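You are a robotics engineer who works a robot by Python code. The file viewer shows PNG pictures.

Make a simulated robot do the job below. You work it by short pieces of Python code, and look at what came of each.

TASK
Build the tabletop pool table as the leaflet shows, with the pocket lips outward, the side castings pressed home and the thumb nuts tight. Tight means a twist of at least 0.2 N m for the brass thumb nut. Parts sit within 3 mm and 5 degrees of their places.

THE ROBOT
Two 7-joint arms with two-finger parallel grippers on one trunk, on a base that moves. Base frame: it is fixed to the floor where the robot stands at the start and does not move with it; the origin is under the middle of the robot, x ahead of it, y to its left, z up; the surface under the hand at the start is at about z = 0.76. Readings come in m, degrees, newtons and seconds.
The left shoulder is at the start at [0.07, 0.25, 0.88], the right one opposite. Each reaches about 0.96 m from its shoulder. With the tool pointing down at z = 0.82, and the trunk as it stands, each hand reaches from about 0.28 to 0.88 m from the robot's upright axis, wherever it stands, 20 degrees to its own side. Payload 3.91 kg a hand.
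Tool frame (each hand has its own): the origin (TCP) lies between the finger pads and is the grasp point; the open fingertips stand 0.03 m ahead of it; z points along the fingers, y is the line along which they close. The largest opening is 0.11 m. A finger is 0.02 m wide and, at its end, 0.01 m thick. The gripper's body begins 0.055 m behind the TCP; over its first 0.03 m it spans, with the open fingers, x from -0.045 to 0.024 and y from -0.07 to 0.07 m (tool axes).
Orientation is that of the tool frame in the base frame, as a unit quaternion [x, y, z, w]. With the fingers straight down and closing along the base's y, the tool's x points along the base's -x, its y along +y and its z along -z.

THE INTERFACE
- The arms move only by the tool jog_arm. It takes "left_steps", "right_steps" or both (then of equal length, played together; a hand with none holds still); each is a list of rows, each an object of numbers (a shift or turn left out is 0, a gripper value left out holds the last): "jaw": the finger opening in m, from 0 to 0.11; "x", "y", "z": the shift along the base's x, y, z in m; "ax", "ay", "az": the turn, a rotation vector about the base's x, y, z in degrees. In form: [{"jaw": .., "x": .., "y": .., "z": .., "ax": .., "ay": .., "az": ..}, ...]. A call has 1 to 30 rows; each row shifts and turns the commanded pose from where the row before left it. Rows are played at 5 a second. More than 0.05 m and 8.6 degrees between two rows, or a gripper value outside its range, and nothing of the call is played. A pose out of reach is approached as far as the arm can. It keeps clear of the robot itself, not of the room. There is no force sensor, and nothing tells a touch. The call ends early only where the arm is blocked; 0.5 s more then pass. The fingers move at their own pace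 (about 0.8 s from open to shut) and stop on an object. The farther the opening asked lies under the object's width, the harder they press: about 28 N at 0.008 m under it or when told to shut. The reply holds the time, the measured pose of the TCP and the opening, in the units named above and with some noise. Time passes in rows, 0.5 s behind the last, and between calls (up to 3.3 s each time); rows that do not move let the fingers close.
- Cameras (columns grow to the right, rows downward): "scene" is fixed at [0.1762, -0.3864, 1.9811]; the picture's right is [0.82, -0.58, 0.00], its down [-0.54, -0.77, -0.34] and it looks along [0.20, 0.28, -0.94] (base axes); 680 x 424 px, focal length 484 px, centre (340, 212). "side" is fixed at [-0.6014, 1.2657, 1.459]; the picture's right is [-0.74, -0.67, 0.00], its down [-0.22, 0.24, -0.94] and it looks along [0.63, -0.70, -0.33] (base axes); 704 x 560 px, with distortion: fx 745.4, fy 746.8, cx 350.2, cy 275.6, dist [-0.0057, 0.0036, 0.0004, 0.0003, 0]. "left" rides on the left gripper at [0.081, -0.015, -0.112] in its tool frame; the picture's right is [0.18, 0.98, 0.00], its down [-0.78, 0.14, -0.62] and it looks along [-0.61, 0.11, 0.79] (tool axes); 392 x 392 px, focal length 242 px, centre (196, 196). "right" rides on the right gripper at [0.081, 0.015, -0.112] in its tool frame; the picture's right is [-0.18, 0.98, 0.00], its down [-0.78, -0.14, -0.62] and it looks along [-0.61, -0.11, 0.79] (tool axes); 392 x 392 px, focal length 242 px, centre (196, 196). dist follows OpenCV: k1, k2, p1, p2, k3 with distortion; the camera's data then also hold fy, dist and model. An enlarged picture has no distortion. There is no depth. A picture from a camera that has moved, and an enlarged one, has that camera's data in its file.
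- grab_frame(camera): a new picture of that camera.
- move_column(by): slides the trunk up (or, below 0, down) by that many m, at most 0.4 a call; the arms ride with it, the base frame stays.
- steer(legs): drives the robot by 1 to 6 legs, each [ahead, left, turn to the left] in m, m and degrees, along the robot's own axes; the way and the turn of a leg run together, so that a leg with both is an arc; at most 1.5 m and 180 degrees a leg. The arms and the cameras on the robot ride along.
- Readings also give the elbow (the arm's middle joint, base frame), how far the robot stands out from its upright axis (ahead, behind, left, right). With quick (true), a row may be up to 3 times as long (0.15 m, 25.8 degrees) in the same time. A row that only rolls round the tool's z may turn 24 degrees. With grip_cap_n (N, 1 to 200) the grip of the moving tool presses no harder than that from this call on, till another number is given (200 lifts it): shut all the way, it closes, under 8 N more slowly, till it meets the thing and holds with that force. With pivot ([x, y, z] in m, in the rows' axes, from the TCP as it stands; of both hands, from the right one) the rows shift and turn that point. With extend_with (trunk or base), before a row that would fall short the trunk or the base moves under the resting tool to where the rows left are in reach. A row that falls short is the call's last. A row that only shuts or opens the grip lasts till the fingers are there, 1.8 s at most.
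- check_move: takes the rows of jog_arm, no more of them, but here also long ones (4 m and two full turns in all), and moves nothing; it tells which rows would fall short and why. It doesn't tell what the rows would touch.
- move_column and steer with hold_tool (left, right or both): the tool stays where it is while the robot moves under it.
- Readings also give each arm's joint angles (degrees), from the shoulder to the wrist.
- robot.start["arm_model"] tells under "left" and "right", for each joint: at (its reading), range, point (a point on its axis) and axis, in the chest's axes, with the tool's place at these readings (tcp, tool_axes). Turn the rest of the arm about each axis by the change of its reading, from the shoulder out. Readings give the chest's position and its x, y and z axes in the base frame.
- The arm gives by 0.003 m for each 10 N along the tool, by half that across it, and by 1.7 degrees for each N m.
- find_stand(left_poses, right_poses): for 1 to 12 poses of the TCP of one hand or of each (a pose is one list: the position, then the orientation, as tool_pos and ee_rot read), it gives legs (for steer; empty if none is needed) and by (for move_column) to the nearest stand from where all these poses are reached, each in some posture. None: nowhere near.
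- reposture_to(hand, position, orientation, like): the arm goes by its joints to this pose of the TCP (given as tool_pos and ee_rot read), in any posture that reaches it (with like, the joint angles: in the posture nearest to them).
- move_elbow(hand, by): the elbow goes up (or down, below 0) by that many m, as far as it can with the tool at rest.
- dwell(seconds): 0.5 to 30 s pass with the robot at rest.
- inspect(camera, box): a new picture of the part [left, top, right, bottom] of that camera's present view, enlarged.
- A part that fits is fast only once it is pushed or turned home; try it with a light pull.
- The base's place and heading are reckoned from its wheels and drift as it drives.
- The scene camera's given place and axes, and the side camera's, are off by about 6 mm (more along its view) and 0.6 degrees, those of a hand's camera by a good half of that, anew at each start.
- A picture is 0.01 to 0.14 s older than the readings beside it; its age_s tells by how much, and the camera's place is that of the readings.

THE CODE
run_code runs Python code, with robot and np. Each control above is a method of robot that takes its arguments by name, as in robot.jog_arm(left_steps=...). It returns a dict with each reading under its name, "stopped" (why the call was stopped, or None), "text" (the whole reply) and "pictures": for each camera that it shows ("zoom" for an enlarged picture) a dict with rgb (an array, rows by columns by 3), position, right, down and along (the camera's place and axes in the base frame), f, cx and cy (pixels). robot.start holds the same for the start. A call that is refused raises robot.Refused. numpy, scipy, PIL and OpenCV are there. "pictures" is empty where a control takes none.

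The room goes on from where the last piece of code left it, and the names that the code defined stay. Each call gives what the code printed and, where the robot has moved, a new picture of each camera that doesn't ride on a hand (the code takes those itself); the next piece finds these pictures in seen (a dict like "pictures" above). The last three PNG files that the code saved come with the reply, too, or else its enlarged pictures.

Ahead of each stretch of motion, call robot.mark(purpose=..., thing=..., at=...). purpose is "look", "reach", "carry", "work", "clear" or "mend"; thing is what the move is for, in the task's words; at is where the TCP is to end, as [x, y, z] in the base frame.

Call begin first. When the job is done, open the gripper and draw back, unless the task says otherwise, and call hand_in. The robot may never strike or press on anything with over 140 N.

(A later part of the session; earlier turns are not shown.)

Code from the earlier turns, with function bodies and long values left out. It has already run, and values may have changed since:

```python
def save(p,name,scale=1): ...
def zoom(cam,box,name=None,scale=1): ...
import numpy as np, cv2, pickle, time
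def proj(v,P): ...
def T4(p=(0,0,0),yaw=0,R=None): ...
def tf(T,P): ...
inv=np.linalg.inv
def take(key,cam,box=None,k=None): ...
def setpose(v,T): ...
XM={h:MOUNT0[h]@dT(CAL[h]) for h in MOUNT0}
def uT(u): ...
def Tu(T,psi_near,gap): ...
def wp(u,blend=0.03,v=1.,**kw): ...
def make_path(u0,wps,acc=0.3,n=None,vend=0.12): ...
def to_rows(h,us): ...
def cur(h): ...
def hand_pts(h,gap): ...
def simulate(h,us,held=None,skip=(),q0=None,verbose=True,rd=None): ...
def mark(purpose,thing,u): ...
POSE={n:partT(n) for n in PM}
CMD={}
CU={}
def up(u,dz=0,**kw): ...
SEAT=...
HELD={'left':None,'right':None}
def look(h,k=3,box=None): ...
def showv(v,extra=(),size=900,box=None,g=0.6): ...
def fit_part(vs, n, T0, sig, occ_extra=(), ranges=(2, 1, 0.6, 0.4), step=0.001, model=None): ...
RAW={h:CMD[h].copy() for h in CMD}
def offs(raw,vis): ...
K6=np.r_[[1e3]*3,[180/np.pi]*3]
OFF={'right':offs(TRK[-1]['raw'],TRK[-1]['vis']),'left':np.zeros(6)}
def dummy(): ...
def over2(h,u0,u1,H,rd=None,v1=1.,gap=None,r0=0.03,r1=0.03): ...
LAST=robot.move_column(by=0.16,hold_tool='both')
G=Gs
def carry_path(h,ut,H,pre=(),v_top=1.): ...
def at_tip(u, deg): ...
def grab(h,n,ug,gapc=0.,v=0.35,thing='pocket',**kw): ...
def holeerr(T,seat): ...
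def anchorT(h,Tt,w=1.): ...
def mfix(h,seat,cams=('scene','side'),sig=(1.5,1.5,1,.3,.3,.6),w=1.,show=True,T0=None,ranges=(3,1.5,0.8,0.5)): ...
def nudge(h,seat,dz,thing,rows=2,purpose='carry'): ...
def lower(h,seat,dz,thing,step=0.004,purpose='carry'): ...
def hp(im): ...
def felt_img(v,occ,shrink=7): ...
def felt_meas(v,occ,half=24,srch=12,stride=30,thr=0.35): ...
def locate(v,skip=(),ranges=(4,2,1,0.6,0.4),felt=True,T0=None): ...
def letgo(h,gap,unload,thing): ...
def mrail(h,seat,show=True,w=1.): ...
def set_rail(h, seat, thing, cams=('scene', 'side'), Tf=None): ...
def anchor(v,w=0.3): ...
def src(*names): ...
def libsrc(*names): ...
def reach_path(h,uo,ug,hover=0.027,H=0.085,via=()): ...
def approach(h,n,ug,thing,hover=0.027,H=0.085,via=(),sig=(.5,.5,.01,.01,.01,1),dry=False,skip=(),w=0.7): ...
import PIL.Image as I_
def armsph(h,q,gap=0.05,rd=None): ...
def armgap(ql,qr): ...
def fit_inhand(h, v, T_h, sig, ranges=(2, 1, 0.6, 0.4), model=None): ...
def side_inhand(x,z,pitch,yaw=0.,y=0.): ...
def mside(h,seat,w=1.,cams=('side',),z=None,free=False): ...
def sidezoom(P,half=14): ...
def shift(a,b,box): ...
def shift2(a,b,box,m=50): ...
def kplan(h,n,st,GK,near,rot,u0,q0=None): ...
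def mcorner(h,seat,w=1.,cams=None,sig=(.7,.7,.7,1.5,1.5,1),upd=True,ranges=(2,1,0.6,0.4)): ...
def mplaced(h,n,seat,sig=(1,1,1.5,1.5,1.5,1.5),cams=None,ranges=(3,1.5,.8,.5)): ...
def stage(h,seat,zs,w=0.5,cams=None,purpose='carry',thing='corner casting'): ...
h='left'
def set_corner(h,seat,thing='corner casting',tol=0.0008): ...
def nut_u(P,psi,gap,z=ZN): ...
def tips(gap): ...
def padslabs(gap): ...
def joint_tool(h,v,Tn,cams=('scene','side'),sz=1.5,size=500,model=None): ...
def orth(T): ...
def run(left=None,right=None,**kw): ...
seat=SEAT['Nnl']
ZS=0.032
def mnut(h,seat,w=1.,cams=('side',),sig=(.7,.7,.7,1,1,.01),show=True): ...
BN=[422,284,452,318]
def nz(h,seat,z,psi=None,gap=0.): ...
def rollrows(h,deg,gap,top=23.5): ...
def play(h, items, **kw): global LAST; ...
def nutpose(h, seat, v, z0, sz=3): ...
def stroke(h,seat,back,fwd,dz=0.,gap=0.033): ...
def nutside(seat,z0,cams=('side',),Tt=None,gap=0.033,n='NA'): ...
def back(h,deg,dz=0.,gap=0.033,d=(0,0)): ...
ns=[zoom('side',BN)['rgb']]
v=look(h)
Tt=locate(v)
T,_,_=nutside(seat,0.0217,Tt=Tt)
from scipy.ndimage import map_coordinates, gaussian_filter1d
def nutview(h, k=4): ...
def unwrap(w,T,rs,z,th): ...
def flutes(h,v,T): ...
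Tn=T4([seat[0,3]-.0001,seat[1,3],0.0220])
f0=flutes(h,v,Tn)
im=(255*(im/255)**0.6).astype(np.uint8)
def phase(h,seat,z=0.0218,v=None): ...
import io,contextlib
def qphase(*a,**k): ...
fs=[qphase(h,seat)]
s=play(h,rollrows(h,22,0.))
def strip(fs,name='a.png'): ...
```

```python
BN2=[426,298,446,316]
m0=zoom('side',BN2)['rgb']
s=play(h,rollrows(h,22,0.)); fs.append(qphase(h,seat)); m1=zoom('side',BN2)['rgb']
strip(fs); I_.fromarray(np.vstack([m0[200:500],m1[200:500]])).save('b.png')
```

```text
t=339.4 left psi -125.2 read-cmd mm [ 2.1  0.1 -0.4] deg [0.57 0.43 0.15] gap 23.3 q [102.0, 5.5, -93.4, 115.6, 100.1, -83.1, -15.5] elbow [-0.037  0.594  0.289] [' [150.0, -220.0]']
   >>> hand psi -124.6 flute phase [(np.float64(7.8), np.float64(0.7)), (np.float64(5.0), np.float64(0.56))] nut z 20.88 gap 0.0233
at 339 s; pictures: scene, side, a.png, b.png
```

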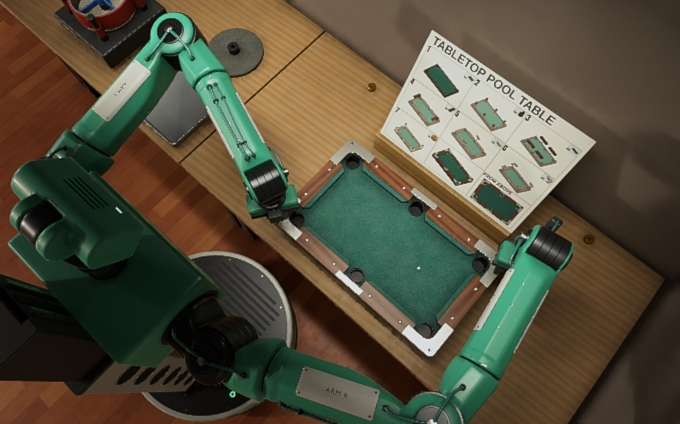

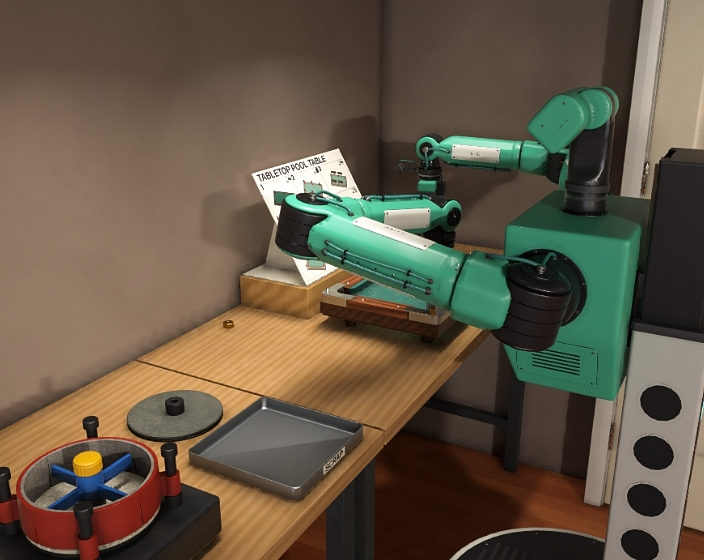

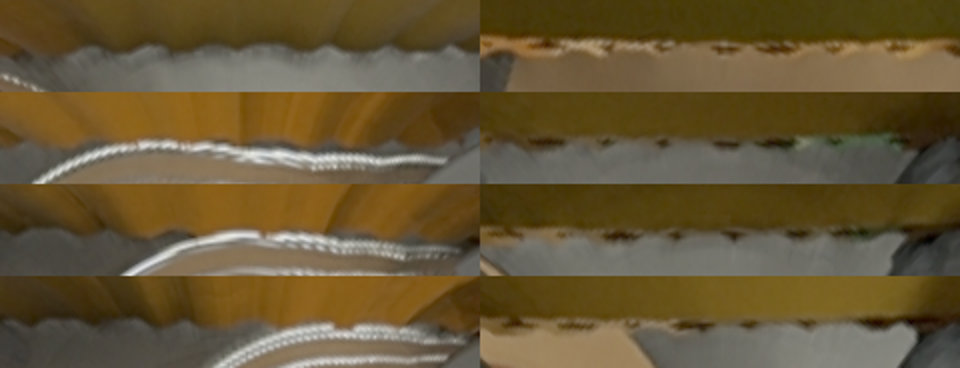

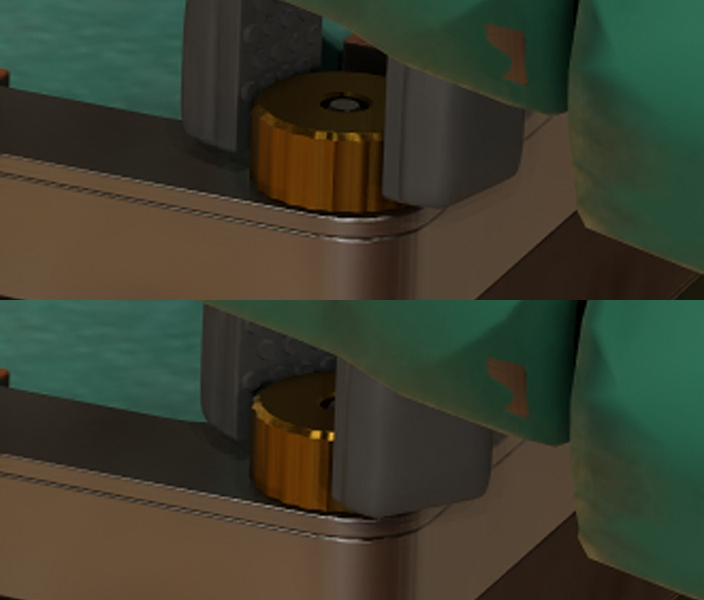

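```python
s=play(h,[dict(roll=8.,jaw=0.)]); fs.append(qphase(h,seat)); m2=zoom('side',BN2)['rgb']
strip(fs[-3:]); I_.fromarray(np.vstack([m1[200:500],m2[200:500]])).save('b.png')
```

```text
t=339.9 left psi -133.2 read-cmd mm [ 2.1 -0.1 -0.3] deg [0.01 0.37 0.34] gap 23.3 q [101.4, 5.4, -92.9, 115.5, 99.8, -83.8, -23.9] elbow [-0.036  0.591  0.285] [' [150.0, -230.0]']
   >>> hand psi -133.0 flute phase [(np.float64(7.6), np.float64(0.65)), (np.float64(5.7), np.float64(0.58))] nut z 20.61 gap 0.0233
at 340 s; pictures: scene, side, a.png, b.png
```

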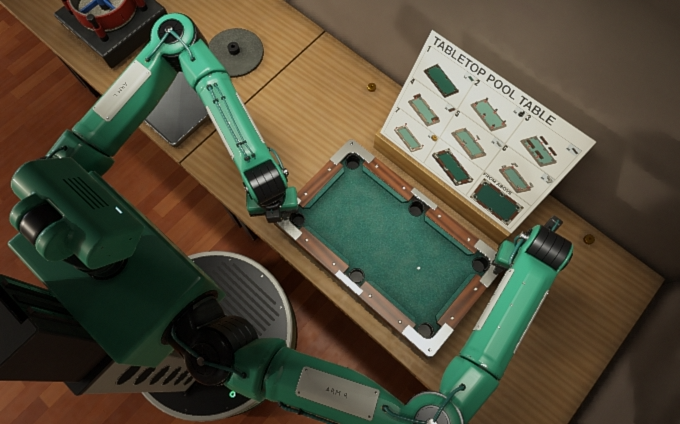

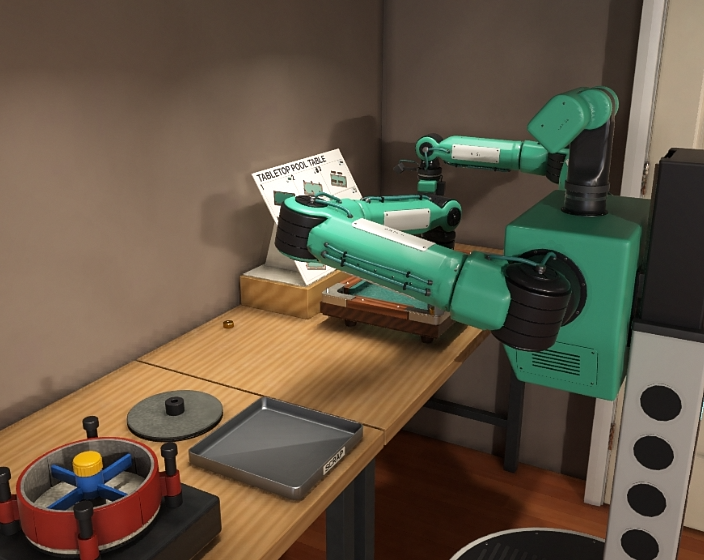

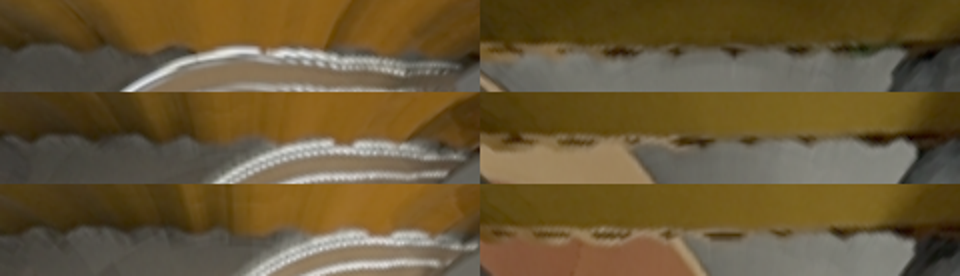

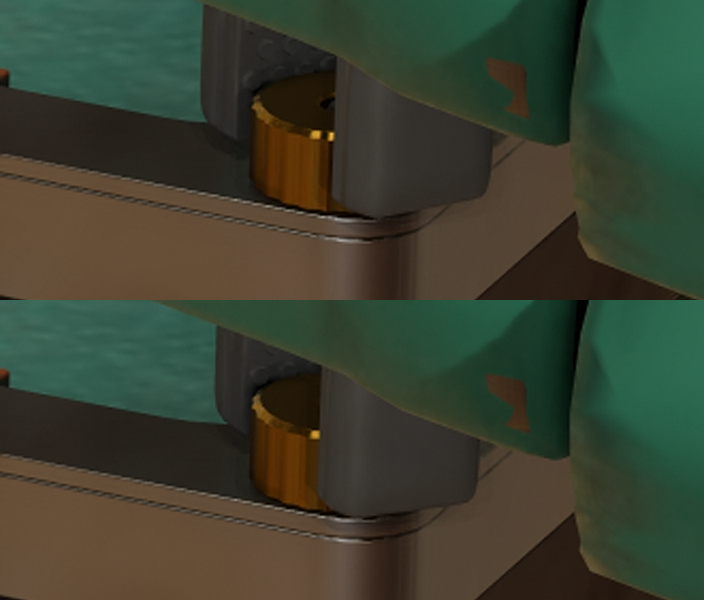

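```python
s=play(h,[dict(roll=22.,jaw=0.)]); fs.append(qphase(h,seat)); m3=zoom('side',BN2)['rgb']
strip(fs[-3:]); I_.fromarray(np.vstack([m2[200:500],m3[200:500]])).save('b.png')
```

```text
t=340.5 left psi -155.2 read-cmd mm [ 2.5  0.3 -0.1] deg [0.55 0.56 0.16] gap 23.3 q [100.0, 5.4, -92.4, 115.4, 98.6, -84.9, -45.2] elbow [-0.033  0.589  0.279] [' [120.0, -250.0]']
   >>> hand psi -154.5 flute phase [(np.float64(6.2), np.float64(0.58)), (np.float64(3.4), np.float64(0.25))] nut z 20.63 gap 0.0233
at 340 s; pictures: scene, side, a.png, b.png
```

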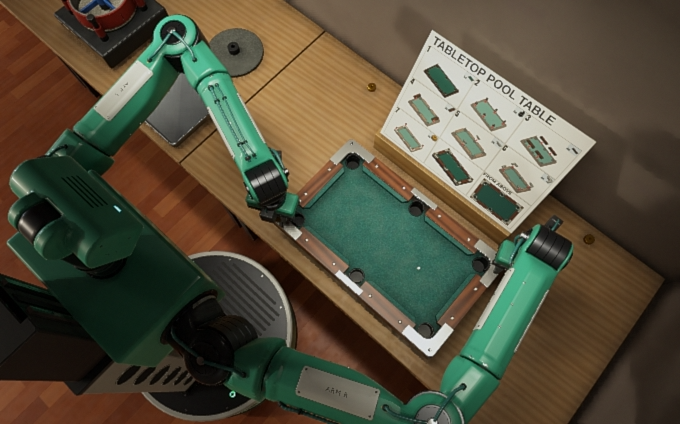

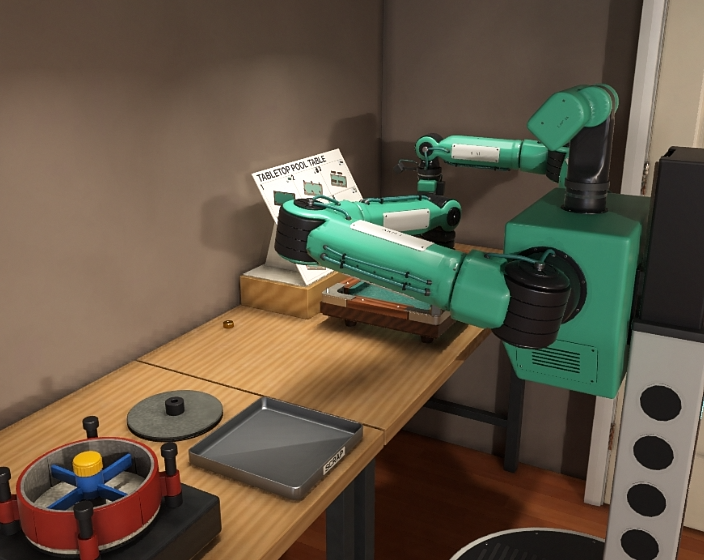

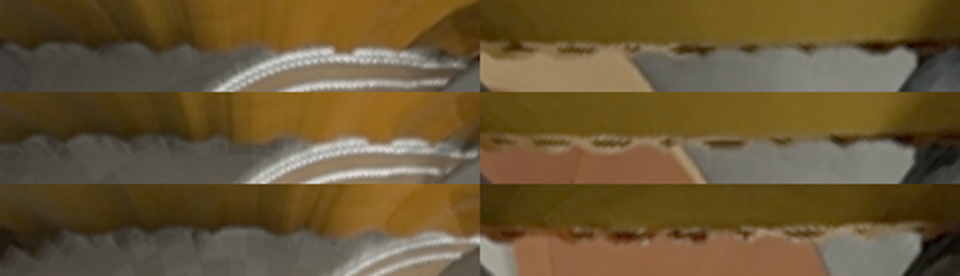

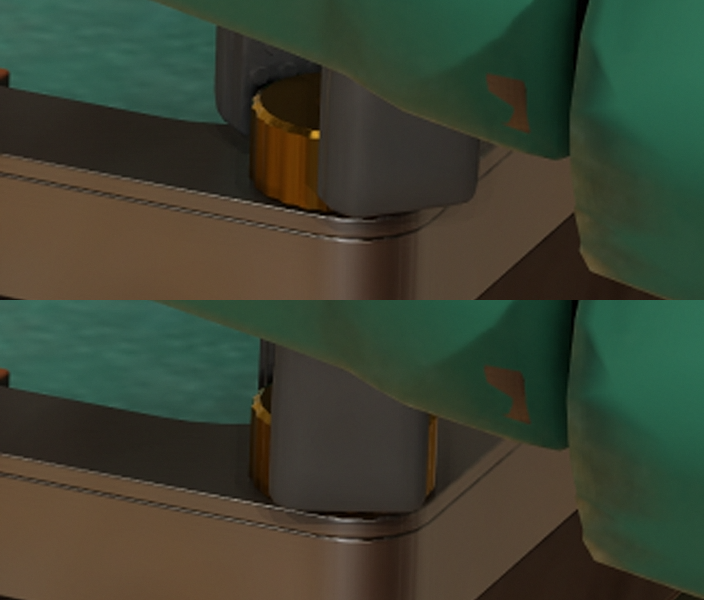

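```python
POSE['NA']=T4([seat[0,3],seat[1,3],0.0213]); HELD[h]=None
u0=cur(h); uo=up(u0,gap=0.040); ulw=np.array([0.12,0.46,0.10,-10,0,0,0.042])
pl=make_path(uo,[wp(uo,0.025,0.7,z=0.10),wp(ulw)]); simulate(h,np.r_[[uo],pl],skip=['NA'])
mark('clear','thumb nut',ulw); s=run(left=np.r_[[uo],pl])
h='right'; ug=nut_u(POSE['NC'],-90,0.042)
p=reach_path(h,cur(h),ug,hover=0.022,H=0.10); Q_,EL=simulate(h,np.r_[p,[ug]],skip=['NC'])
seat=SEAT['Nnr']; ut=np.array([seat[0,3],seat[1,3],ZS+0.0045+0.0333,2,0,0,0.])
p2=make_path(up(ug,gap=.023),over2(h,ug,ut,0.095,gap=.023)); Q2,_=simulate(h,p2,q0=Q_[-1],held=('NC',T4([0,0,0.0333],R=np.diag([1,-1,-1.]))))
sw=np.array([up(ut,z=0.055,psi=ps,gap=.033) for ps in np.arange(2,-330,-12.)]); Q3,E3=simulate(h,sw,q0=Q2[-1],skip=['NC']); print(Q3[[0,-1]].round(),E3.min(0),E3.max(0))
r=robot.check_move(right_steps=to_rows(h,np.r_[p[::-1][::3][::-1],[ug],p2[::-1][::3][::-1],sw[::3]])[0]); print(r['text'][:600])
save(zoom('side',[415,292,460,328]),'b.png')
```

```text
left 22 rows; ikerr 0.0000 q_end [ 107.   32. -103.   92.  105.  -86.   48.] margin [ 63.  29.  44.  28.  59.  28. 124.] elbow [-0.092  0.763  0.313]
   close: ['finger-KB_1 4@0.0', 'finger-KB_0 4@0.5', 'finger-stud-11 6@0.0']
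t=345.4 left read-cmd mm [ 3.3 -0.8 -0.8] deg [ 0.24 -0.22  0.62] gap 41.0 q [107.8, 31.4, -102.9, 91.5, 105.5, -86.4, 48.2] elbow [-0.09   0.766  0.309] chest z 1.037
right 18 rows; ikerr 0.0000 q_end [  98.   58. -115.   57.  -76.   77.  -93.] margin [52. 80. 30. 55. 84. 23. 79.] elbow [-0.201 -0.258  0.23 ]
   close: ['finger-table 3@17.5']
right 17 rows; ikerr 0.0000 q_end [ 124.  103. -109.  119.  -90.  105. -165.] margin [45. 44. 32. 25. 74.  8.  7.] elbow [-0.484 -0.323  0.161]
   close: ['held-stud-1-1 4@16.5', 'finger-stud-1-1 8@16.5']
right 28 rows; ikerr 0.0000 q_end [ 124.  104. -111.  119.  -91.  104.  159.] margin [46. 43. 36. 25. 73. 11.  7.] elbow [-0.487 -0.322  0.158]
   close: ['finger-KC_0 4@2.5', 'finger-KC_1 4@0.0']
[[ 123.  104. -111.  119.  -91.  103. -165.]
 [ 124.  104. -111.  119.  -91.  104.  159.]] [-0.4875 -0.322   0.158 ] [-0.4871 -0.3218  0.1597]
every row is in reach
at 345 s; pictures: scene, side, b.png
```

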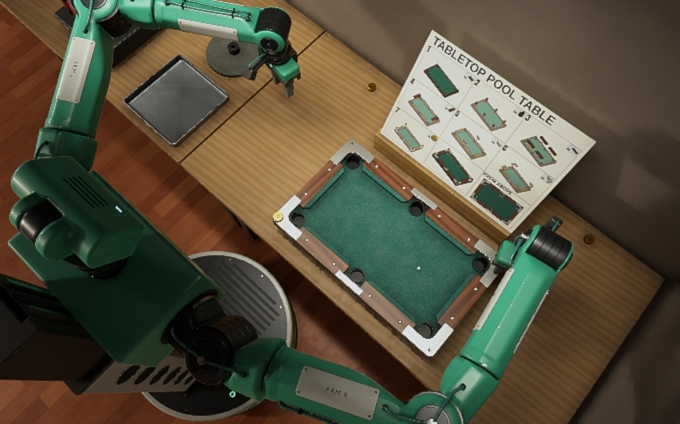

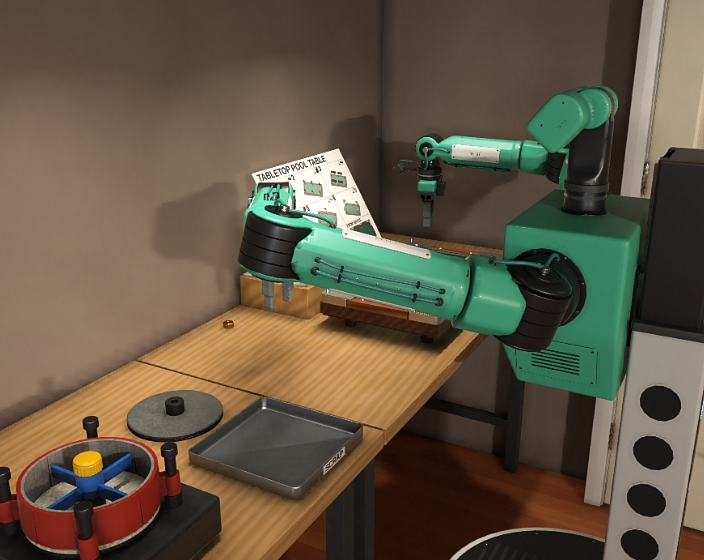

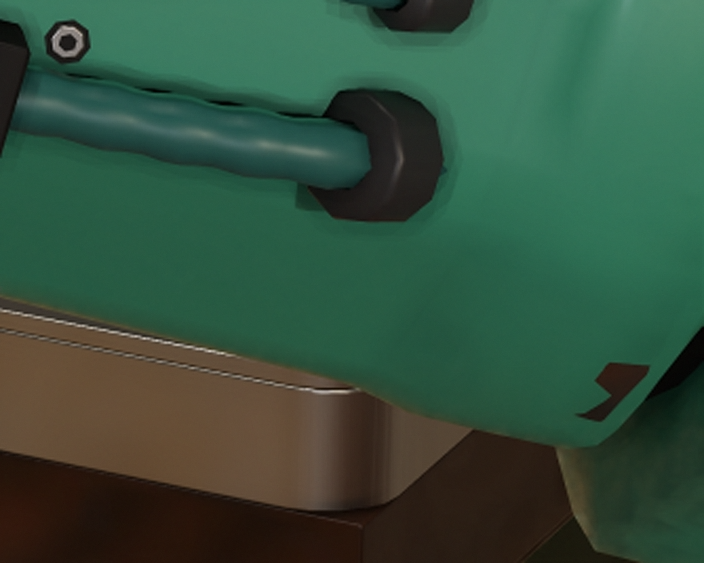

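```python
p=reach_path(h,cur(h),ug,hover=0.022,H=0.10); mark('reach','thumb nut',ug); s=run(right=p)
v=look(h); Tt=locate(v); print((offs(RAW[h],Tt)*K6).round(2),(OFF[h]*K6).round(2),v['sdp'][:3]*1000)
Tn,it=fit_part([v],'NC',POSE['NC'],(1,1,.01,.01,.01,.01)); print('in tool',(inv(Tt)@Tn)[:3,3]*1000); save(showv(v,it,size=600),'a.png')
```

```text
t=350.0 right read-cmd mm [-1.6 -0.9 -0.6] deg [-0.29  0.22  0.45] gap 41.2 q [99.1, 59.0, -112.9, 58.0, -77.8, 79.9, -92.8] elbow [-0.208 -0.26   0.237] chest z 1.042
r146 vis-cmd [-0.76 -0.17 -1.37] [-0.26  0.34  0.61] sd [0.14 0.1  0.32] {'bed': (37, 0.08), 'KD': (74, 0.05), 'NC': (80, 0.16)}
[ 0.21  6.66  1.24 -0.01  0.32 -0.25] [ 0.97  6.83  2.61 -0.3   0.35  0.04] [0.1366 0.0986 0.3195]
 fit NC shift [ 0.05 -0.01  0.   -0.    0.    0.  ] sd [0.05 0.06 0.01 0.01 0.01 0.01] [(159, 152, 0.15)]
in tool [-0.1603  1.3794 53.8209]
at 350 s; pictures: scene, side, a.png
```

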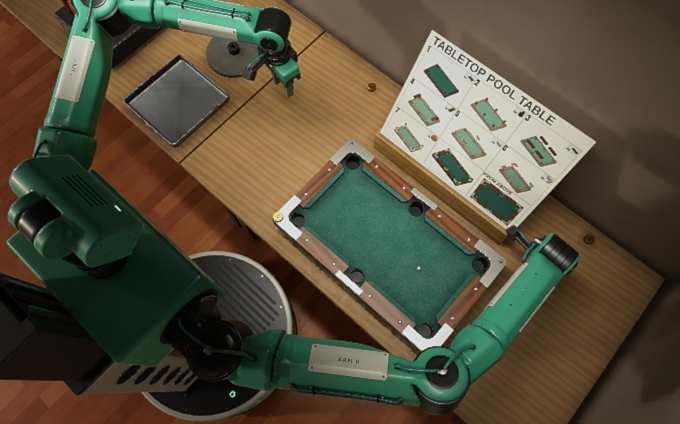

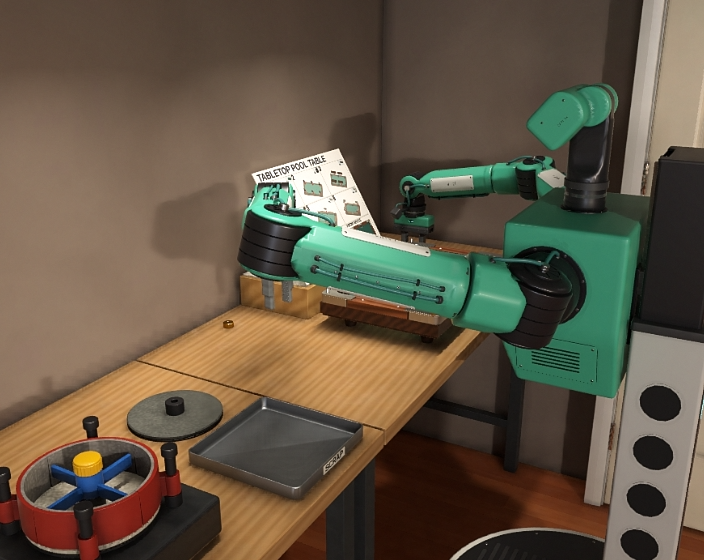

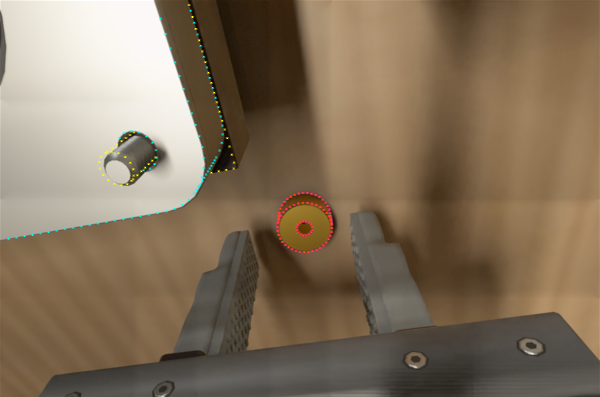

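```python
anchor(v,0.85); POSE['NC']=Tn
ug=nut_u(POSE['NC'],-90,0.042)
s=grab(h,'NC',ug,gapc=0.,thing='thumb nut')
v=look(h); Tt=locate(v); HELD[h]=('NC',T4([0,0,0.0333],R=np.diag([1,-1,-1.]))); Th,it=fit_inhand(h,v,HELD[h][1],(1,1,1,.1,.1,.01)); print('from scene',(inv(Tt)@POSE['NC'])[:3,3]*1000)
ut=np.array([seat[0,3],seat[1,3],ZS+0.0045+0.0333,0,0,0,0.]); p=carry_path(h,ut,0.095); Q_,EL=simulate(h,p,held=HELD[h])
if 0.022<LAST['right_finger_gap']<0.025 and abs(Th[0,3])<0.0012:
    mark('carry','thumb nut',up(ut,z=0.0215+0.0333)); s=run(right=p)
    if not s: v,Tp=mnut(h,seat)
```

```text
offset now [ 0.21  6.66  1.24 -0.01  0.32 -0.25] w 0.85
t=351.3 right read-cmd mm [-0.5 -0.4  0.3] deg [ 0.04  0.2  -0.44] gap 22.7 q [96.9, 59.0, -112.6, 58.1, -77.9, 77.2, -93.0] elbow [-0.206 -0.262  0.233] chest z 1.042
r147 vis-cmd [0.49 0.37 1.72] [ 0.04  0.18 -0.31] sd [0.2  0.24 0.3 ] {'bed': (46, 0.07), 'KD': (66, 0.05)}
 fit NC shift [-0.02 -0.03 -0.71  0.01  0.02  0.  ] sd [0.26 0.08 0.47 0.1  0.1  0.01] [(106, 104, 0.16)]
 in hand mm [-0.02  0.03 34.01] tilt [0.02 0.01] yaw -0.00
from scene [-0.4782 -0.6798 34.9143]
right 18 rows; ikerr 0.0000 q_end [ 121.  103. -107.  119.  -90.  104. -163.] margin [48. 44. 34. 25. 74.  8.  9.] elbow [-0.486 -0.323  0.169]
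   close: ['held-table 3@0.0', 'held-stud-1-1 4@17.5', 'finger-table 7@0.0', 'finger-stud-1-1 8@17.5']
t=355.3 right read-cmd mm [-0.9 -0.8  1.2] deg [ 0.35  0.34 -0.05] gap 22.7 q [122.5, 103.5, -108.1, 119.0, -89.5, 105.2, -163.6] elbow [-0.489 -0.32   0.165] chest z 1.040
r148 vis-cmd [-1.67 -0.64  1.16] [0.16 0.36 0.11] sd [0.13 0.1  0.19] {'bed': (100, 0.14), 'RF': (215, 0.11), 'KC': (159, 0.13), 'PC': (21, 0.26), 'felt': (8, 0.34, 0.97)}
 fit NC shift [ 0.   -0.04 -0.6   0.5   0.43  0.  ] sd [0.24 0.12 0.38 0.62 0.49 0.01] [(106, 102, 0.13)]
 in hand mm [ 0.    0.04 33.9 ] tilt [0.43 0.5 ] yaw -0.00
 nut nominal [-1.74 -0.43 37.66] fitted [-1.74 -0.38 37.05] tilt [ 0.11 -0.36]
 offset now [-1.35  6.05  2.6   0.04  0.06 -0.05] w 1.0
at 355 s; pictures: scene, side, a.png
```

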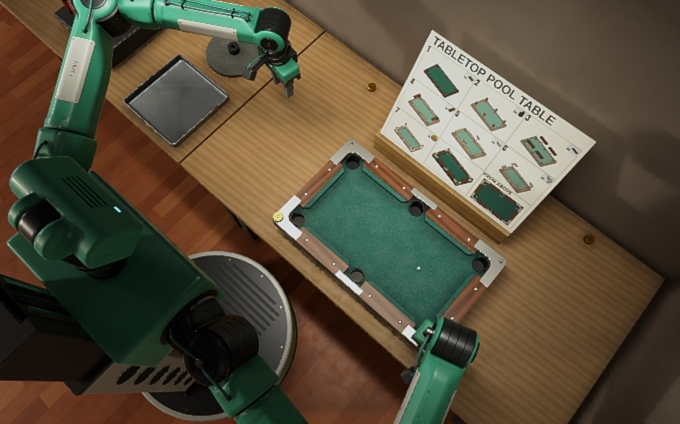

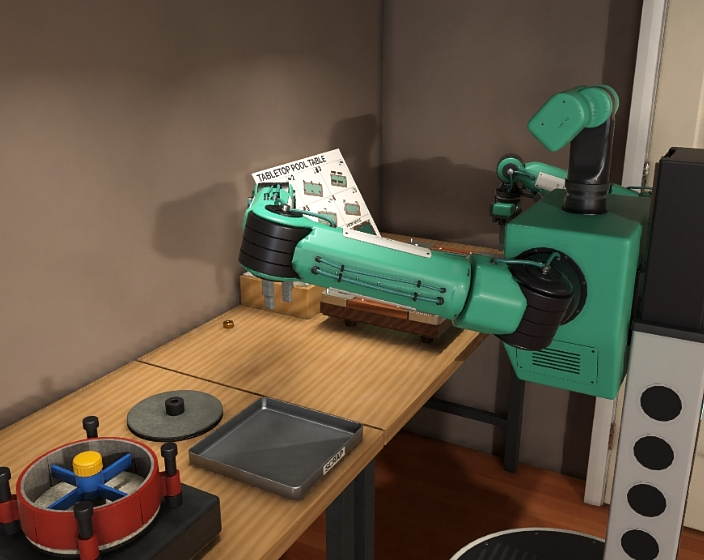

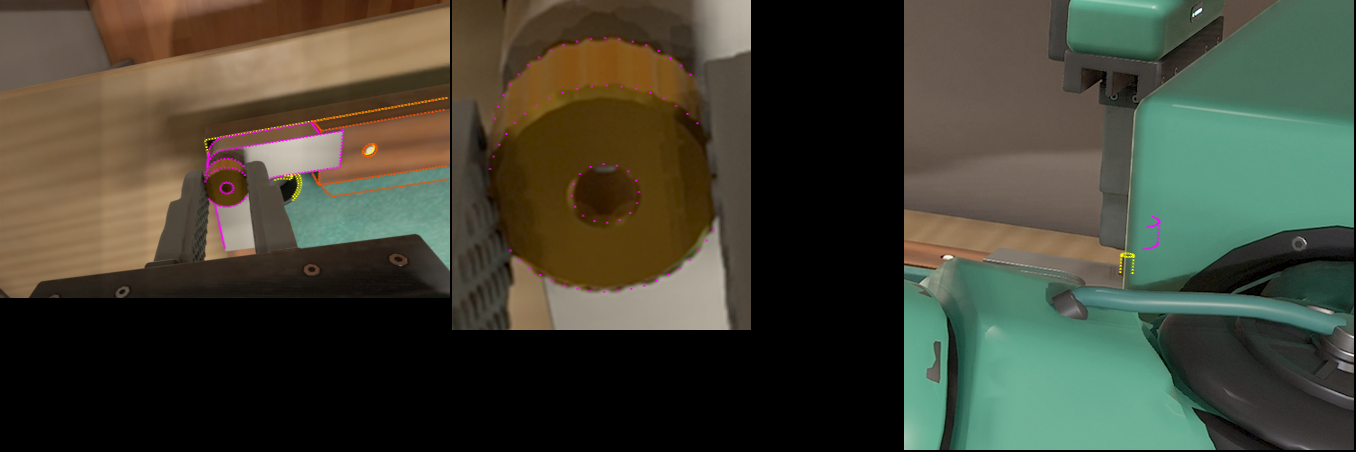

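```python
HELD[h]=('NC',T4([0,0,0.0341],R=np.diag([1,-1,-1.])))
def set_nut(h,seat,cams=()):
    for i in range(3):
        u0=cur(h); u1=nz(h,seat,0.034); mark('carry','thumb nut',nz(h,seat,0.0215)); s=run(**{h:np.array([(u0+u1)/2,u1])})
        v,Tp=mnut(h,seat,w=0.6,cams=cams)
        if np.linalg.norm(Tp[:2,3]-seat[:2,3])<0.0008: break
    else: print('not aligned'); return False
    s=run(**{h:np.array([nz(h,seat,z) for z in (0.0328,0.0313,0.0295,0.028)])}); v,Tp=mnut(h,seat,w=0,cams=cams)
    if s or Tp[2,3]>0.030: print('NOT ENTERED'); return False
    anchor(v,0.6)
    s=run(**{h:np.array([nz(h,seat,z) for z in (0.0262,0.0245,0.023)])}); v,Tp=mnut(h,seat,w=0,cams=cams)
    return (not s) and 0.0245<Tp[2,3]<0.0268
ok=set_nut(h,seat); print(ok,[l for l in LAST['text'].split('\n') if 'allow' in l])
```

```text
t=356.1 right read-cmd mm [ 2.2  1.  -0.3] deg [ 0.19  0.19 -0.38] gap 22.7 q [122.2, 103.3, -108.4, 119.2, -90.0, 104.4, -163.4] elbow [-0.488 -0.318  0.163] chest z 1.040
r149 vis-cmd [0.77 0.59 0.34] [-0.03  0.05 -0.16] sd [0.12 0.09 0.17] {'bed': (97, 0.13), 'RF': (210, 0.11), 'KC': (200, 0.12), 'PC': (22, 0.29), 'felt': (8, 0.33, 0.98)}
 fit NC shift [-0.11 -0.01 -0.06  0.46  0.43 -0.  ] sd [0.24 0.12 0.38 0.62 0.49 0.01] [(106, 102, 0.13)]
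 in hand mm [-0.11  0.01 34.16] tilt [0.43 0.46] yaw -0.00
 nut nominal [ 0.87  0.62 34.34] fitted [ 0.98  0.63 34.28] tilt [-0.16 -0.05]
 offset now [-0.58  6.64  2.94  0.09 -0.1  -0.08] w 0.6
t=356.5 right read-cmd mm [ 2.1  1.  -0.4] deg [ 0.21  0.19 -0.38] gap 22.7 q [122.2, 103.3, -108.4, 119.2, -90.0, 104.4, -163.4] elbow [-0.488 -0.318  0.163] chest z 1.040
r150 vis-cmd [0.55 0.45 0.2 ] [-0.02  0.08 -0.14] sd [0.12 0.09 0.17] {'bed': (96, 0.13), 'RF': (211, 0.13), 'KC': (199, 0.12), 'PC': (23, 0.29), 'felt': (8, 0.34, 0.98)}
 fit NC shift [-0.11 -0.01 -0.05  0.48  0.43 -0.  ] sd [0.24 0.12 0.38 0.62 0.49 0.01] [(106, 103, 0.13)]
 in hand mm [-0.11  0.01 34.15] tilt [0.43 0.48] yaw -0.00
 nut nominal [ 0.63  0.5  34.2 ] fitted [ 0.75  0.51 34.15] tilt [-0.14 -0.08]
 offset now [-0.33  6.85  3.    0.15 -0.18 -0.09] w 0.6
t=357.0 right read-cmd mm [ 1.7 -0.5 -0.2] deg [ 0.22  0.19 -0.38] gap 22.7 q [122.2, 103.4, -108.2, 119.1, -90.0, 104.6, -163.5] elbow [-0.489 -0.321  0.166] chest z 1.040
r151 vis-cmd [ 0.   -0.34  0.77] [ 0.    0.05 -0.19] sd [0.12 0.09 0.18] {'bed': (99, 0.11), 'RF': (210, 0.11), 'KC': (158, 0.12), 'PC': (23, 0.28), 'felt': (8, 0.33, 0.98)}
 fit NC shift [-0.13 -0.02 -0.07  0.48  0.48 -0.  ] sd [0.24 0.12 0.38 0.62 0.49 0.01] [(107, 105, 0.14)]
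 in hand mm [-0.13  0.02 34.17] tilt [0.48 0.48] yaw -0.00
 nut nominal [ 0.12 -0.31 34.77] fitted [ 0.25 -0.28 34.7 ] tilt [-0.19 -0.05]
 offset now [-0.55  6.33  3.7   0.17 -0.31 -0.07] w 0.6
t=358.1 right read-cmd mm [-0.2  0.  -0.7] deg [ 0.22  0.2  -0.26] gap 22.7 q [121.5, 103.7, -108.8, 119.2, -90.5, 103.5, -163.7] elbow [-0.491 -0.319  0.166] chest z 1.040
r152 vis-cmd [-0.3  -0.54 -0.95] [-0.01  0.07 -0.12] sd [0.11 0.1  0.18] {'bed': (92, 0.07), 'RF': (202, 0.1), 'KC': (154, 0.12), 'PC': (18, 0.3), 'felt': (3, 0.31, 0.98)}
 fit NC shift [-0.12 -0.04 -0.05  0.42  0.45  0.  ] sd [0.23 0.12 0.38 0.61 0.5  0.01] [(108, 105, 0.14)]
 in hand mm [-0.12  0.04 34.15] tilt [0.45 0.42] yaw -0.00
 nut nominal [-0.23 -0.5  27.05] fitted [-0.11 -0.46 27.  ] tilt [-0.12 -0.07]
 offset now [-0.85  5.93  2.44  0.22 -0.35 -0.08] w 0.6
t=358.9 right read-cmd mm [-0.7 -0.4  2.1] deg [ 0.23  0.19 -0.38] gap 22.7 q [121.2, 103.8, -108.9, 119.3, -90.7, 103.1, -163.7] elbow [-0.491 -0.319  0.166] chest z 1.041
r153 vis-cmd [-0.51 -0.22  2.26] [-0.02  0.05 -0.19] sd [0.11 0.1  0.18] {'bed': (98, 0.12), 'RF': (201, 0.11), 'KC': (155, 0.13), 'PC': (17, 0.26), 'felt': (3, 0.32, 0.99)}
 fit NC shift [-0.08 -0.02 -0.1   0.35  0.3   0.  ] sd [0.24 0.12 0.4  0.61 0.49 0.01] [(107, 103, 0.14)]
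 in hand mm [-0.08  0.02 34.2 ] tilt [0.3  0.35] yaw -0.00
 nut nominal [-0.4  -0.19 25.26] fitted [-0.32 -0.17 25.17] tilt [-0.19 -0.05]
True ["right joints allow a turn about the tool's z of: [330.0, 0.0]"]
at 359 s; pictures: scene, side, a.png
```

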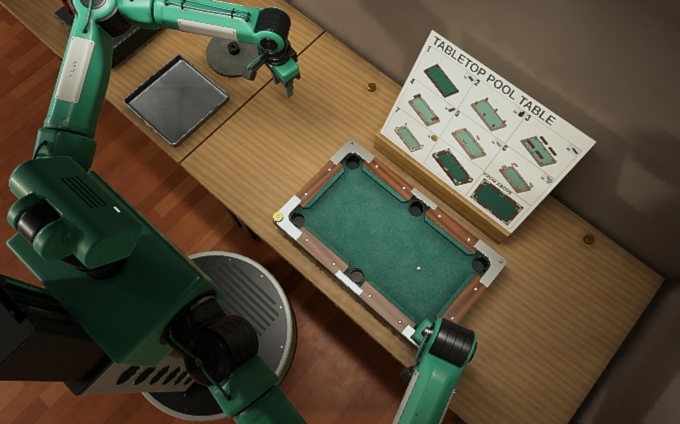

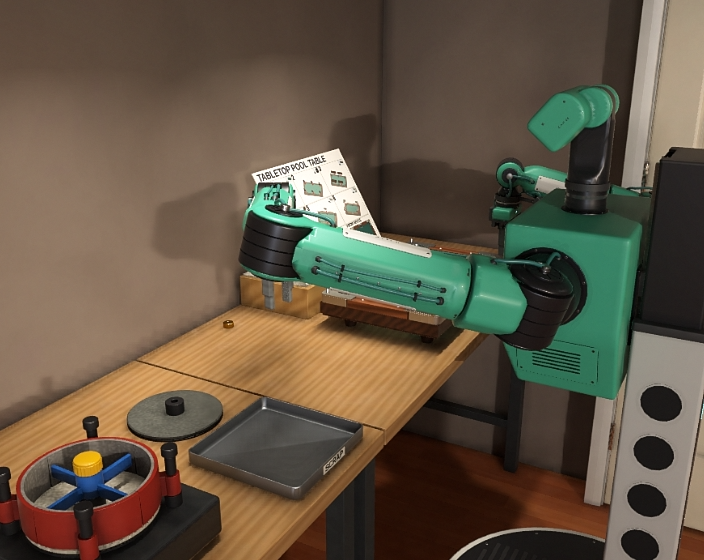

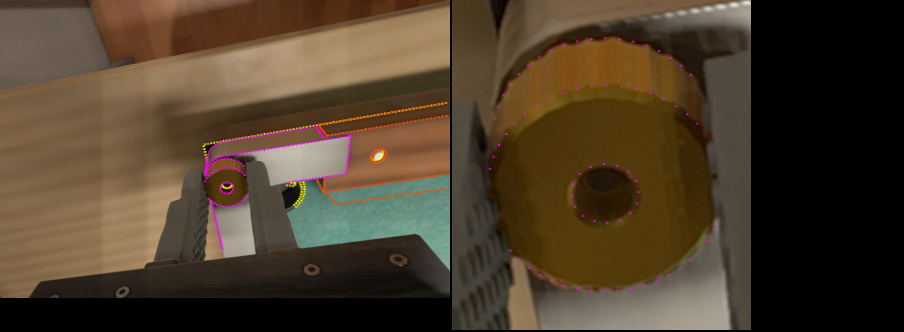

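```python
def quiet(f,*a,**k):
    b=io.StringIO()
    with contextlib.redirect_stdout(b): r=f(*a,**k)
    return r
def nutstate(h,seat,z0):
    v=quiet(look,h); Tt=quiet(locate,v); T,it=quiet(nutpose,h,seat,v,z0,1.5); ih=(inv(Tt)@T)[:3,3]*1000
    print('   nut z %.2f'%(T[2,3]*1e3),'hand z %.2f'%(Tt[2,3]*1e3),'in hand',ih.round(2),'hand xy',((Tt[:2,3]-seat[:2,3])*1e3).round(2)); return v,T,it
def rundown(h,seat,sw,z0=0.0253):
    mark('work','thumb nut',nz(h,seat,0.0215)); v,T,it=nutstate(h,seat,z0); zh=v['Tt'][2,3]
    s=play(h,rollrows(h,sw,0.)); v,T,it=nutstate(h,seat,z0-0.0009)
    if s or zh-v['Tt'][2,3]<0.0004: print('NO ADVANCE'); return False
    for k in (2,3,4):
        s=back(h,sw,-0.0008 if k>2 else 0.)
        if s: return False
        v,T,it=nutstate(h,seat,z0-0.0009*(k-1))
        if np.abs((inv(v['Tt'])@T)[:2,3]).max()>0.0018: print('OFF CENTRE'); return False
        s=play(h,[dict(jaw=0.)]+rollrows(h,sw,0.))
        if s: return False
    v,T,it=nutstate(h,seat,z0-0.0036); save(showv(v,it,size=500),'a.png'); return True
ok=rundown(h,seat,326); print(ok)
```

```text
nut z 24.67 hand z 59.38 in hand [-0.27  0.06 34.71] hand xy [-0.52 -0.22]
t=362.3 right psi -325.9 read-cmd mm [ 0.5 -0.7  1.4] deg [-0.15  0.21  0.14] gap 22.6 q [124.5, 104.0, -112.0, 119.1, -91.1, 104.0, 162.5] elbow [-0.488 -0.32   0.158] [': [10.0, -330.0]']
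   nut z 23.87 hand z 57.78 in hand [-0.54  0.04 33.91] hand xy [-0.33 -0.55]
t=366.2 right psi 0.1 read-cmd mm [ 0.4  0.2 -1.1] deg [-0.12  0.13  0.09] gap 32.7 q [121.6, 103.6, -109.2, 119.0, -90.5, 103.5, -163.5] elbow [-0.49  -0.321  0.163] ['of: [330.0, 0.0]']
   nut z 24.33 hand z 57.06 in hand [ 0.14  0.24 32.73] hand xy [-0.08 -0.65]
t=370.1 right psi -325.9 read-cmd mm [ 0.4  0.7 -1.6] deg [0.06 0.3  0.28] gap 22.6 q [122.8, 103.8, -110.3, 119.0, -90.6, 103.8, 162.5] elbow [-0.489 -0.321  0.158] [': [10.0, -330.0]']
t=374.2 right psi 0.1 read-cmd mm [ 0.2 -1.  -0.2] deg [-0.    0.1  -0.14] gap 32.5 q [124.1, 104.0, -112.1, 119.1, -91.5, 103.3, -163.8] elbow [-0.489 -0.316  0.162] ['of: [330.0, 0.0]']
   nut z 23.24 hand z 56.31 in hand [ 0.67  0.58 33.08] hand xy [ 0.42 -0.84]
t=378.1 right psi -325.9 read-cmd mm [ 0.9  0.6 -1.3] deg [-0.3   0.45  0.07] gap 22.6 q [122.4, 103.7, -110.0, 119.1, -90.5, 103.5, 162.9] elbow [-0.489 -0.319  0.159] [': [10.0, -330.0]']
t=382.2 right psi 0.1 read-cmd mm [-0.5 -1.9 -1. ] deg [-0.    0.38  0.29] gap 32.7 q [122.9, 103.9, -111.1, 119.0, -91.1, 103.2, -163.7] elbow [-0.49  -0.322  0.163] ['of: [330.0, 0.0]']
   nut z 22.51 hand z 55.01 in hand [-0.06  0.38 32.5 ] hand xy [-0.13 -0.69]
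t=386.1 right psi -325.9 read-cmd mm [-0.4 -1.4 -1.1] deg [-0.55  0.3   0.28] gap 22.5 q [123.2, 103.8, -111.1, 119.1, -90.9, 103.6, 163.0] elbow [-0.488 -0.319  0.159] [': [10.0, -330.0]']
   nut z 21.19 hand z 54.31 in hand [ 0.47 -0.09 33.12] hand xy [ 0.39 -0.15]
True
at 386 s; pictures: scene, side, a.png
```

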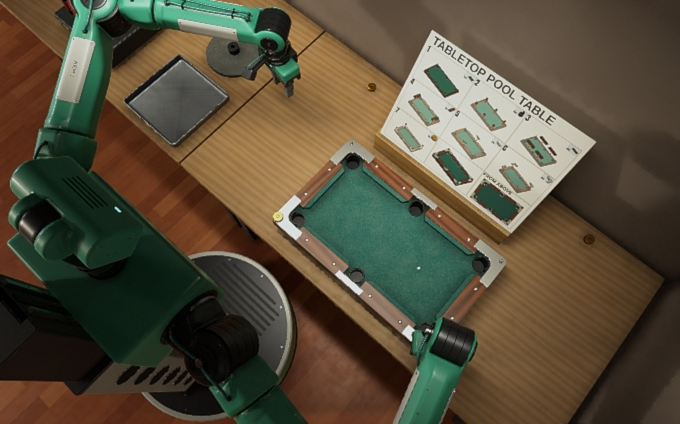

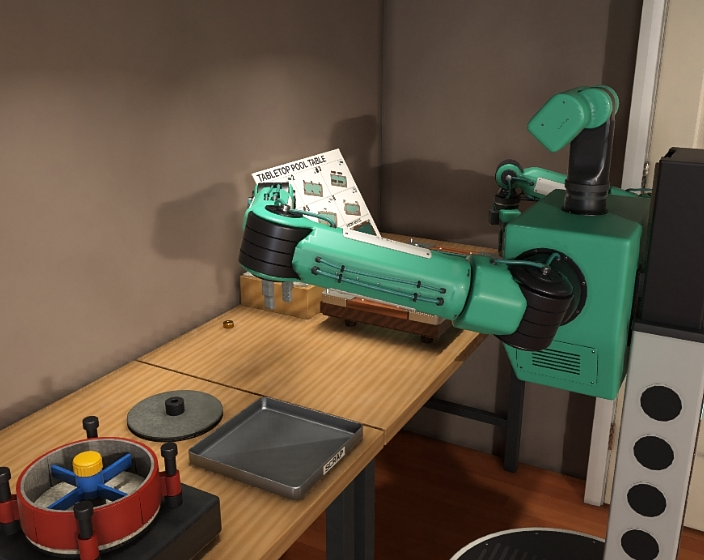

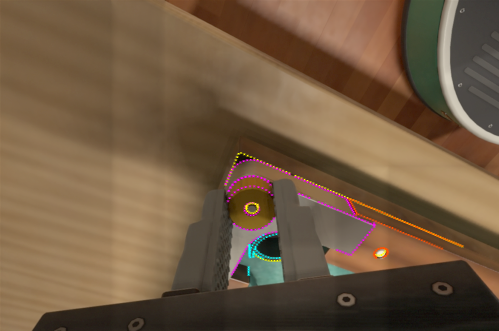

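```python
def finish(h,seat,sw,first=187):
    mark('work','thumb nut',nz(h,seat,0.0215))
    if back(h,sw): return None
    fs=[qphase(h,seat)]
    if play(h,[dict(jaw=0.)]+rollrows(h,first,0.)): return None
    fs.append(qphase(h,seat)); play(h,[dict(roll=7.5,jaw=0.)]); fs.append(qphase(h,seat)); strip(fs); return fs
fs=finish(h,seat,326)
```

```text
t=390.0 right psi 0.1 read-cmd mm [ 0.6  0.5 -0.6] deg [-0.    0.15  0.32] gap 32.5 q [123.2, 103.8, -111.3, 119.0, -91.1, 103.3, -163.6] elbow [-0.491 -0.32   0.162] ['of: [330.0, 0.0]']
   >>> hand psi -0.1 flute phase [(np.float64(7.5), np.float64(0.58)), (np.float64(6.2), np.float64(0.58))] nut z 21.49 gap 0.0325
t=392.7 right psi -186.9 read-cmd mm [ 1.   0.4 -0.4] deg [ 0.21 -0.13  0.59] gap 23.0 q [124.1, 103.6, -112.2, 119.0, -91.4, 103.9, 23.5] elbow [-0.487 -0.321  0.164] [' [140.0, -190.0]']
   >>> hand psi -186.9 flute phase [(np.float64(7.3), np.float64(0.43)), (np.float64(8.1), np.float64(0.34))] nut z 21.17 gap 0.023
t=393.2 right psi -194.4 read-cmd mm [ 0.6 -0.   0.4] deg [ 0.03 -0.11  0.49] gap 23.1 q [123.4, 103.7, -111.5, 119.2, -91.4, 103.7, 31.2] elbow [-0.491 -0.319  0.161] [' [140.0, -200.0]']
   >>> hand psi -194.3 flute phase [(np.float64(7.0), np.float64(0.49)), (np.float64(7.9), np.float64(0.45))] nut z 20.83 gap 0.0231
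at 393 s; pictures: scene, side, a.png
```

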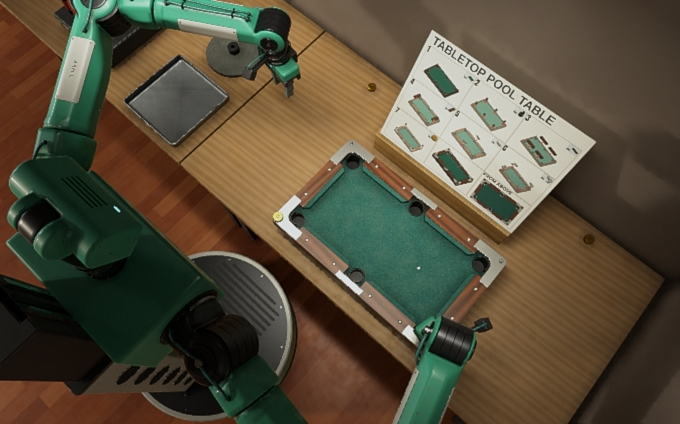

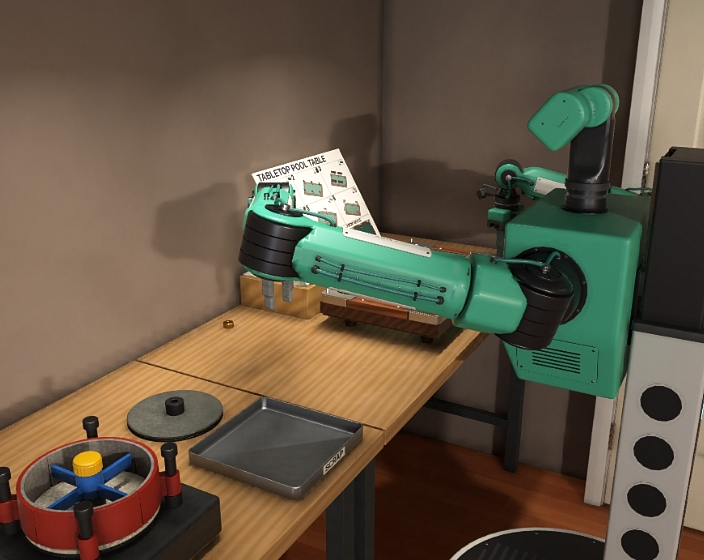

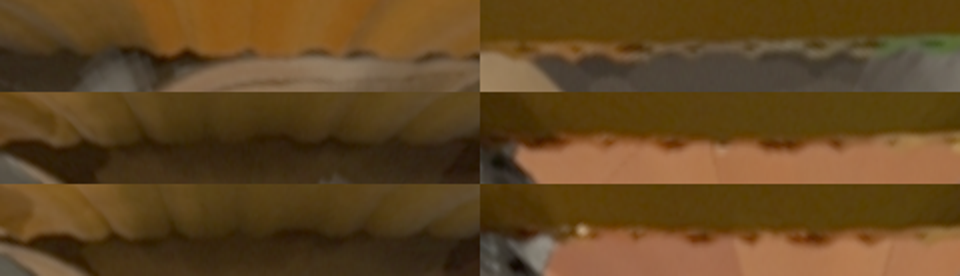

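```python
play(h,[dict(roll=22.,jaw=0.)]); fs.append(qphase(h,seat))
POSE['NC']=T4([seat[0,3],seat[1,3],0.0213])
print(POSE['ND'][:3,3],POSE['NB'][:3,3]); libsrc('hand_pts')
def wallgap(h,u):
    F,Bd,Sp,Sr=hand_pts(h,u[6]); T=uT(u); return [round((0.413-x)*1000) for x in (tf(T,F)[:,0].max(),tf(T,Bd)[:,0].max(),(tf(T,Sp)[:,0]+Sr).max())]
for ps in (-30,-15,0):
    for ln in (8,12,16,20,25): print(ps,ln,wallgap('right',at_tip(nut_u(POSE['ND'],ps,0.036),ln)),end=' | ')
    print()
for ln in (0,4,8): print('NB',ln,wallgap('left',at_tip(nut_u(POSE['NB'],0,0.036),ln)))
dummy()
```

```text
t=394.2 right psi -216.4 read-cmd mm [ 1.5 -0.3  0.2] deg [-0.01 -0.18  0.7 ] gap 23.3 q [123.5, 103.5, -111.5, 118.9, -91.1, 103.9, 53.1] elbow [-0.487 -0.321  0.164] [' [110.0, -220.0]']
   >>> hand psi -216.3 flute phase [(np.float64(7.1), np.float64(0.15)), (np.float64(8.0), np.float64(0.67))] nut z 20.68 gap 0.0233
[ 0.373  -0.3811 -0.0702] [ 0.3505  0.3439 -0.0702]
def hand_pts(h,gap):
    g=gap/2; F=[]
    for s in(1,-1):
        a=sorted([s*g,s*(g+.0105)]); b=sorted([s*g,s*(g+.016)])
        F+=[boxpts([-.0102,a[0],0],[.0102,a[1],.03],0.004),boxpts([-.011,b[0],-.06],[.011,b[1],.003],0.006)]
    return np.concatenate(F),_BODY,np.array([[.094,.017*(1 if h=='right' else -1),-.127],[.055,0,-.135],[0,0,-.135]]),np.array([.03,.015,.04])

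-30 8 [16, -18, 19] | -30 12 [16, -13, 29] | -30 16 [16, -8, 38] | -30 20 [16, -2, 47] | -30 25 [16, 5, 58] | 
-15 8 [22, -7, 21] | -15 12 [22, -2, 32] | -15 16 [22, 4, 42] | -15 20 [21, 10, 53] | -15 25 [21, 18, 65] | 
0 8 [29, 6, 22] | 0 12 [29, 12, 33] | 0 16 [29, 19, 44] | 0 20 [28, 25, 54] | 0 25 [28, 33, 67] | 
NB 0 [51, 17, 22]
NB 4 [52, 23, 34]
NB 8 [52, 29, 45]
at 394 s; pictures: scene, side, z.png
```

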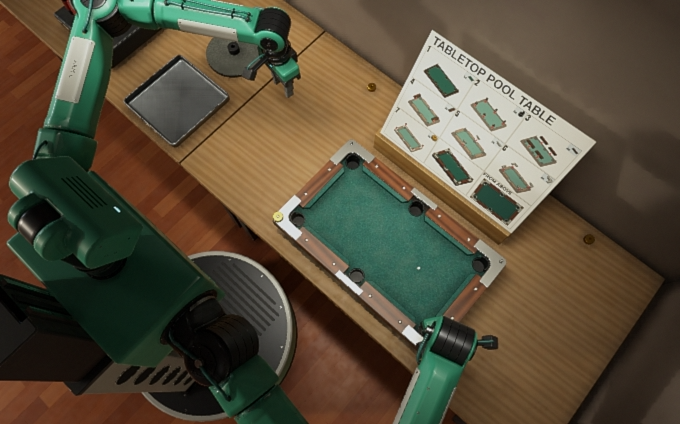

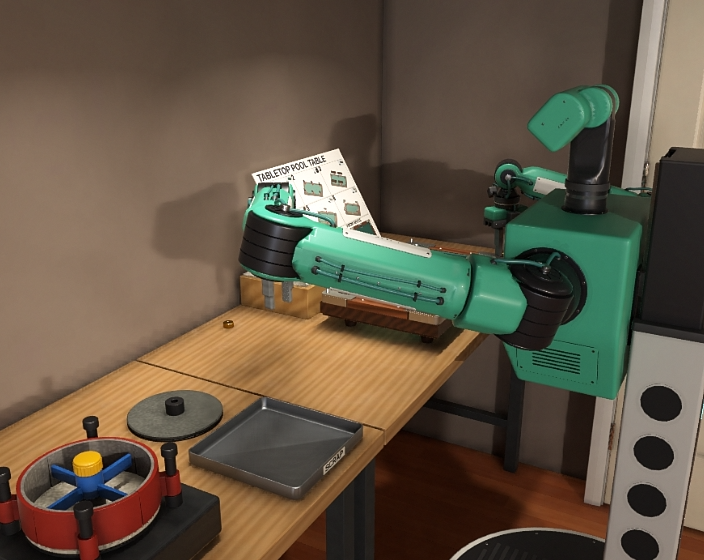

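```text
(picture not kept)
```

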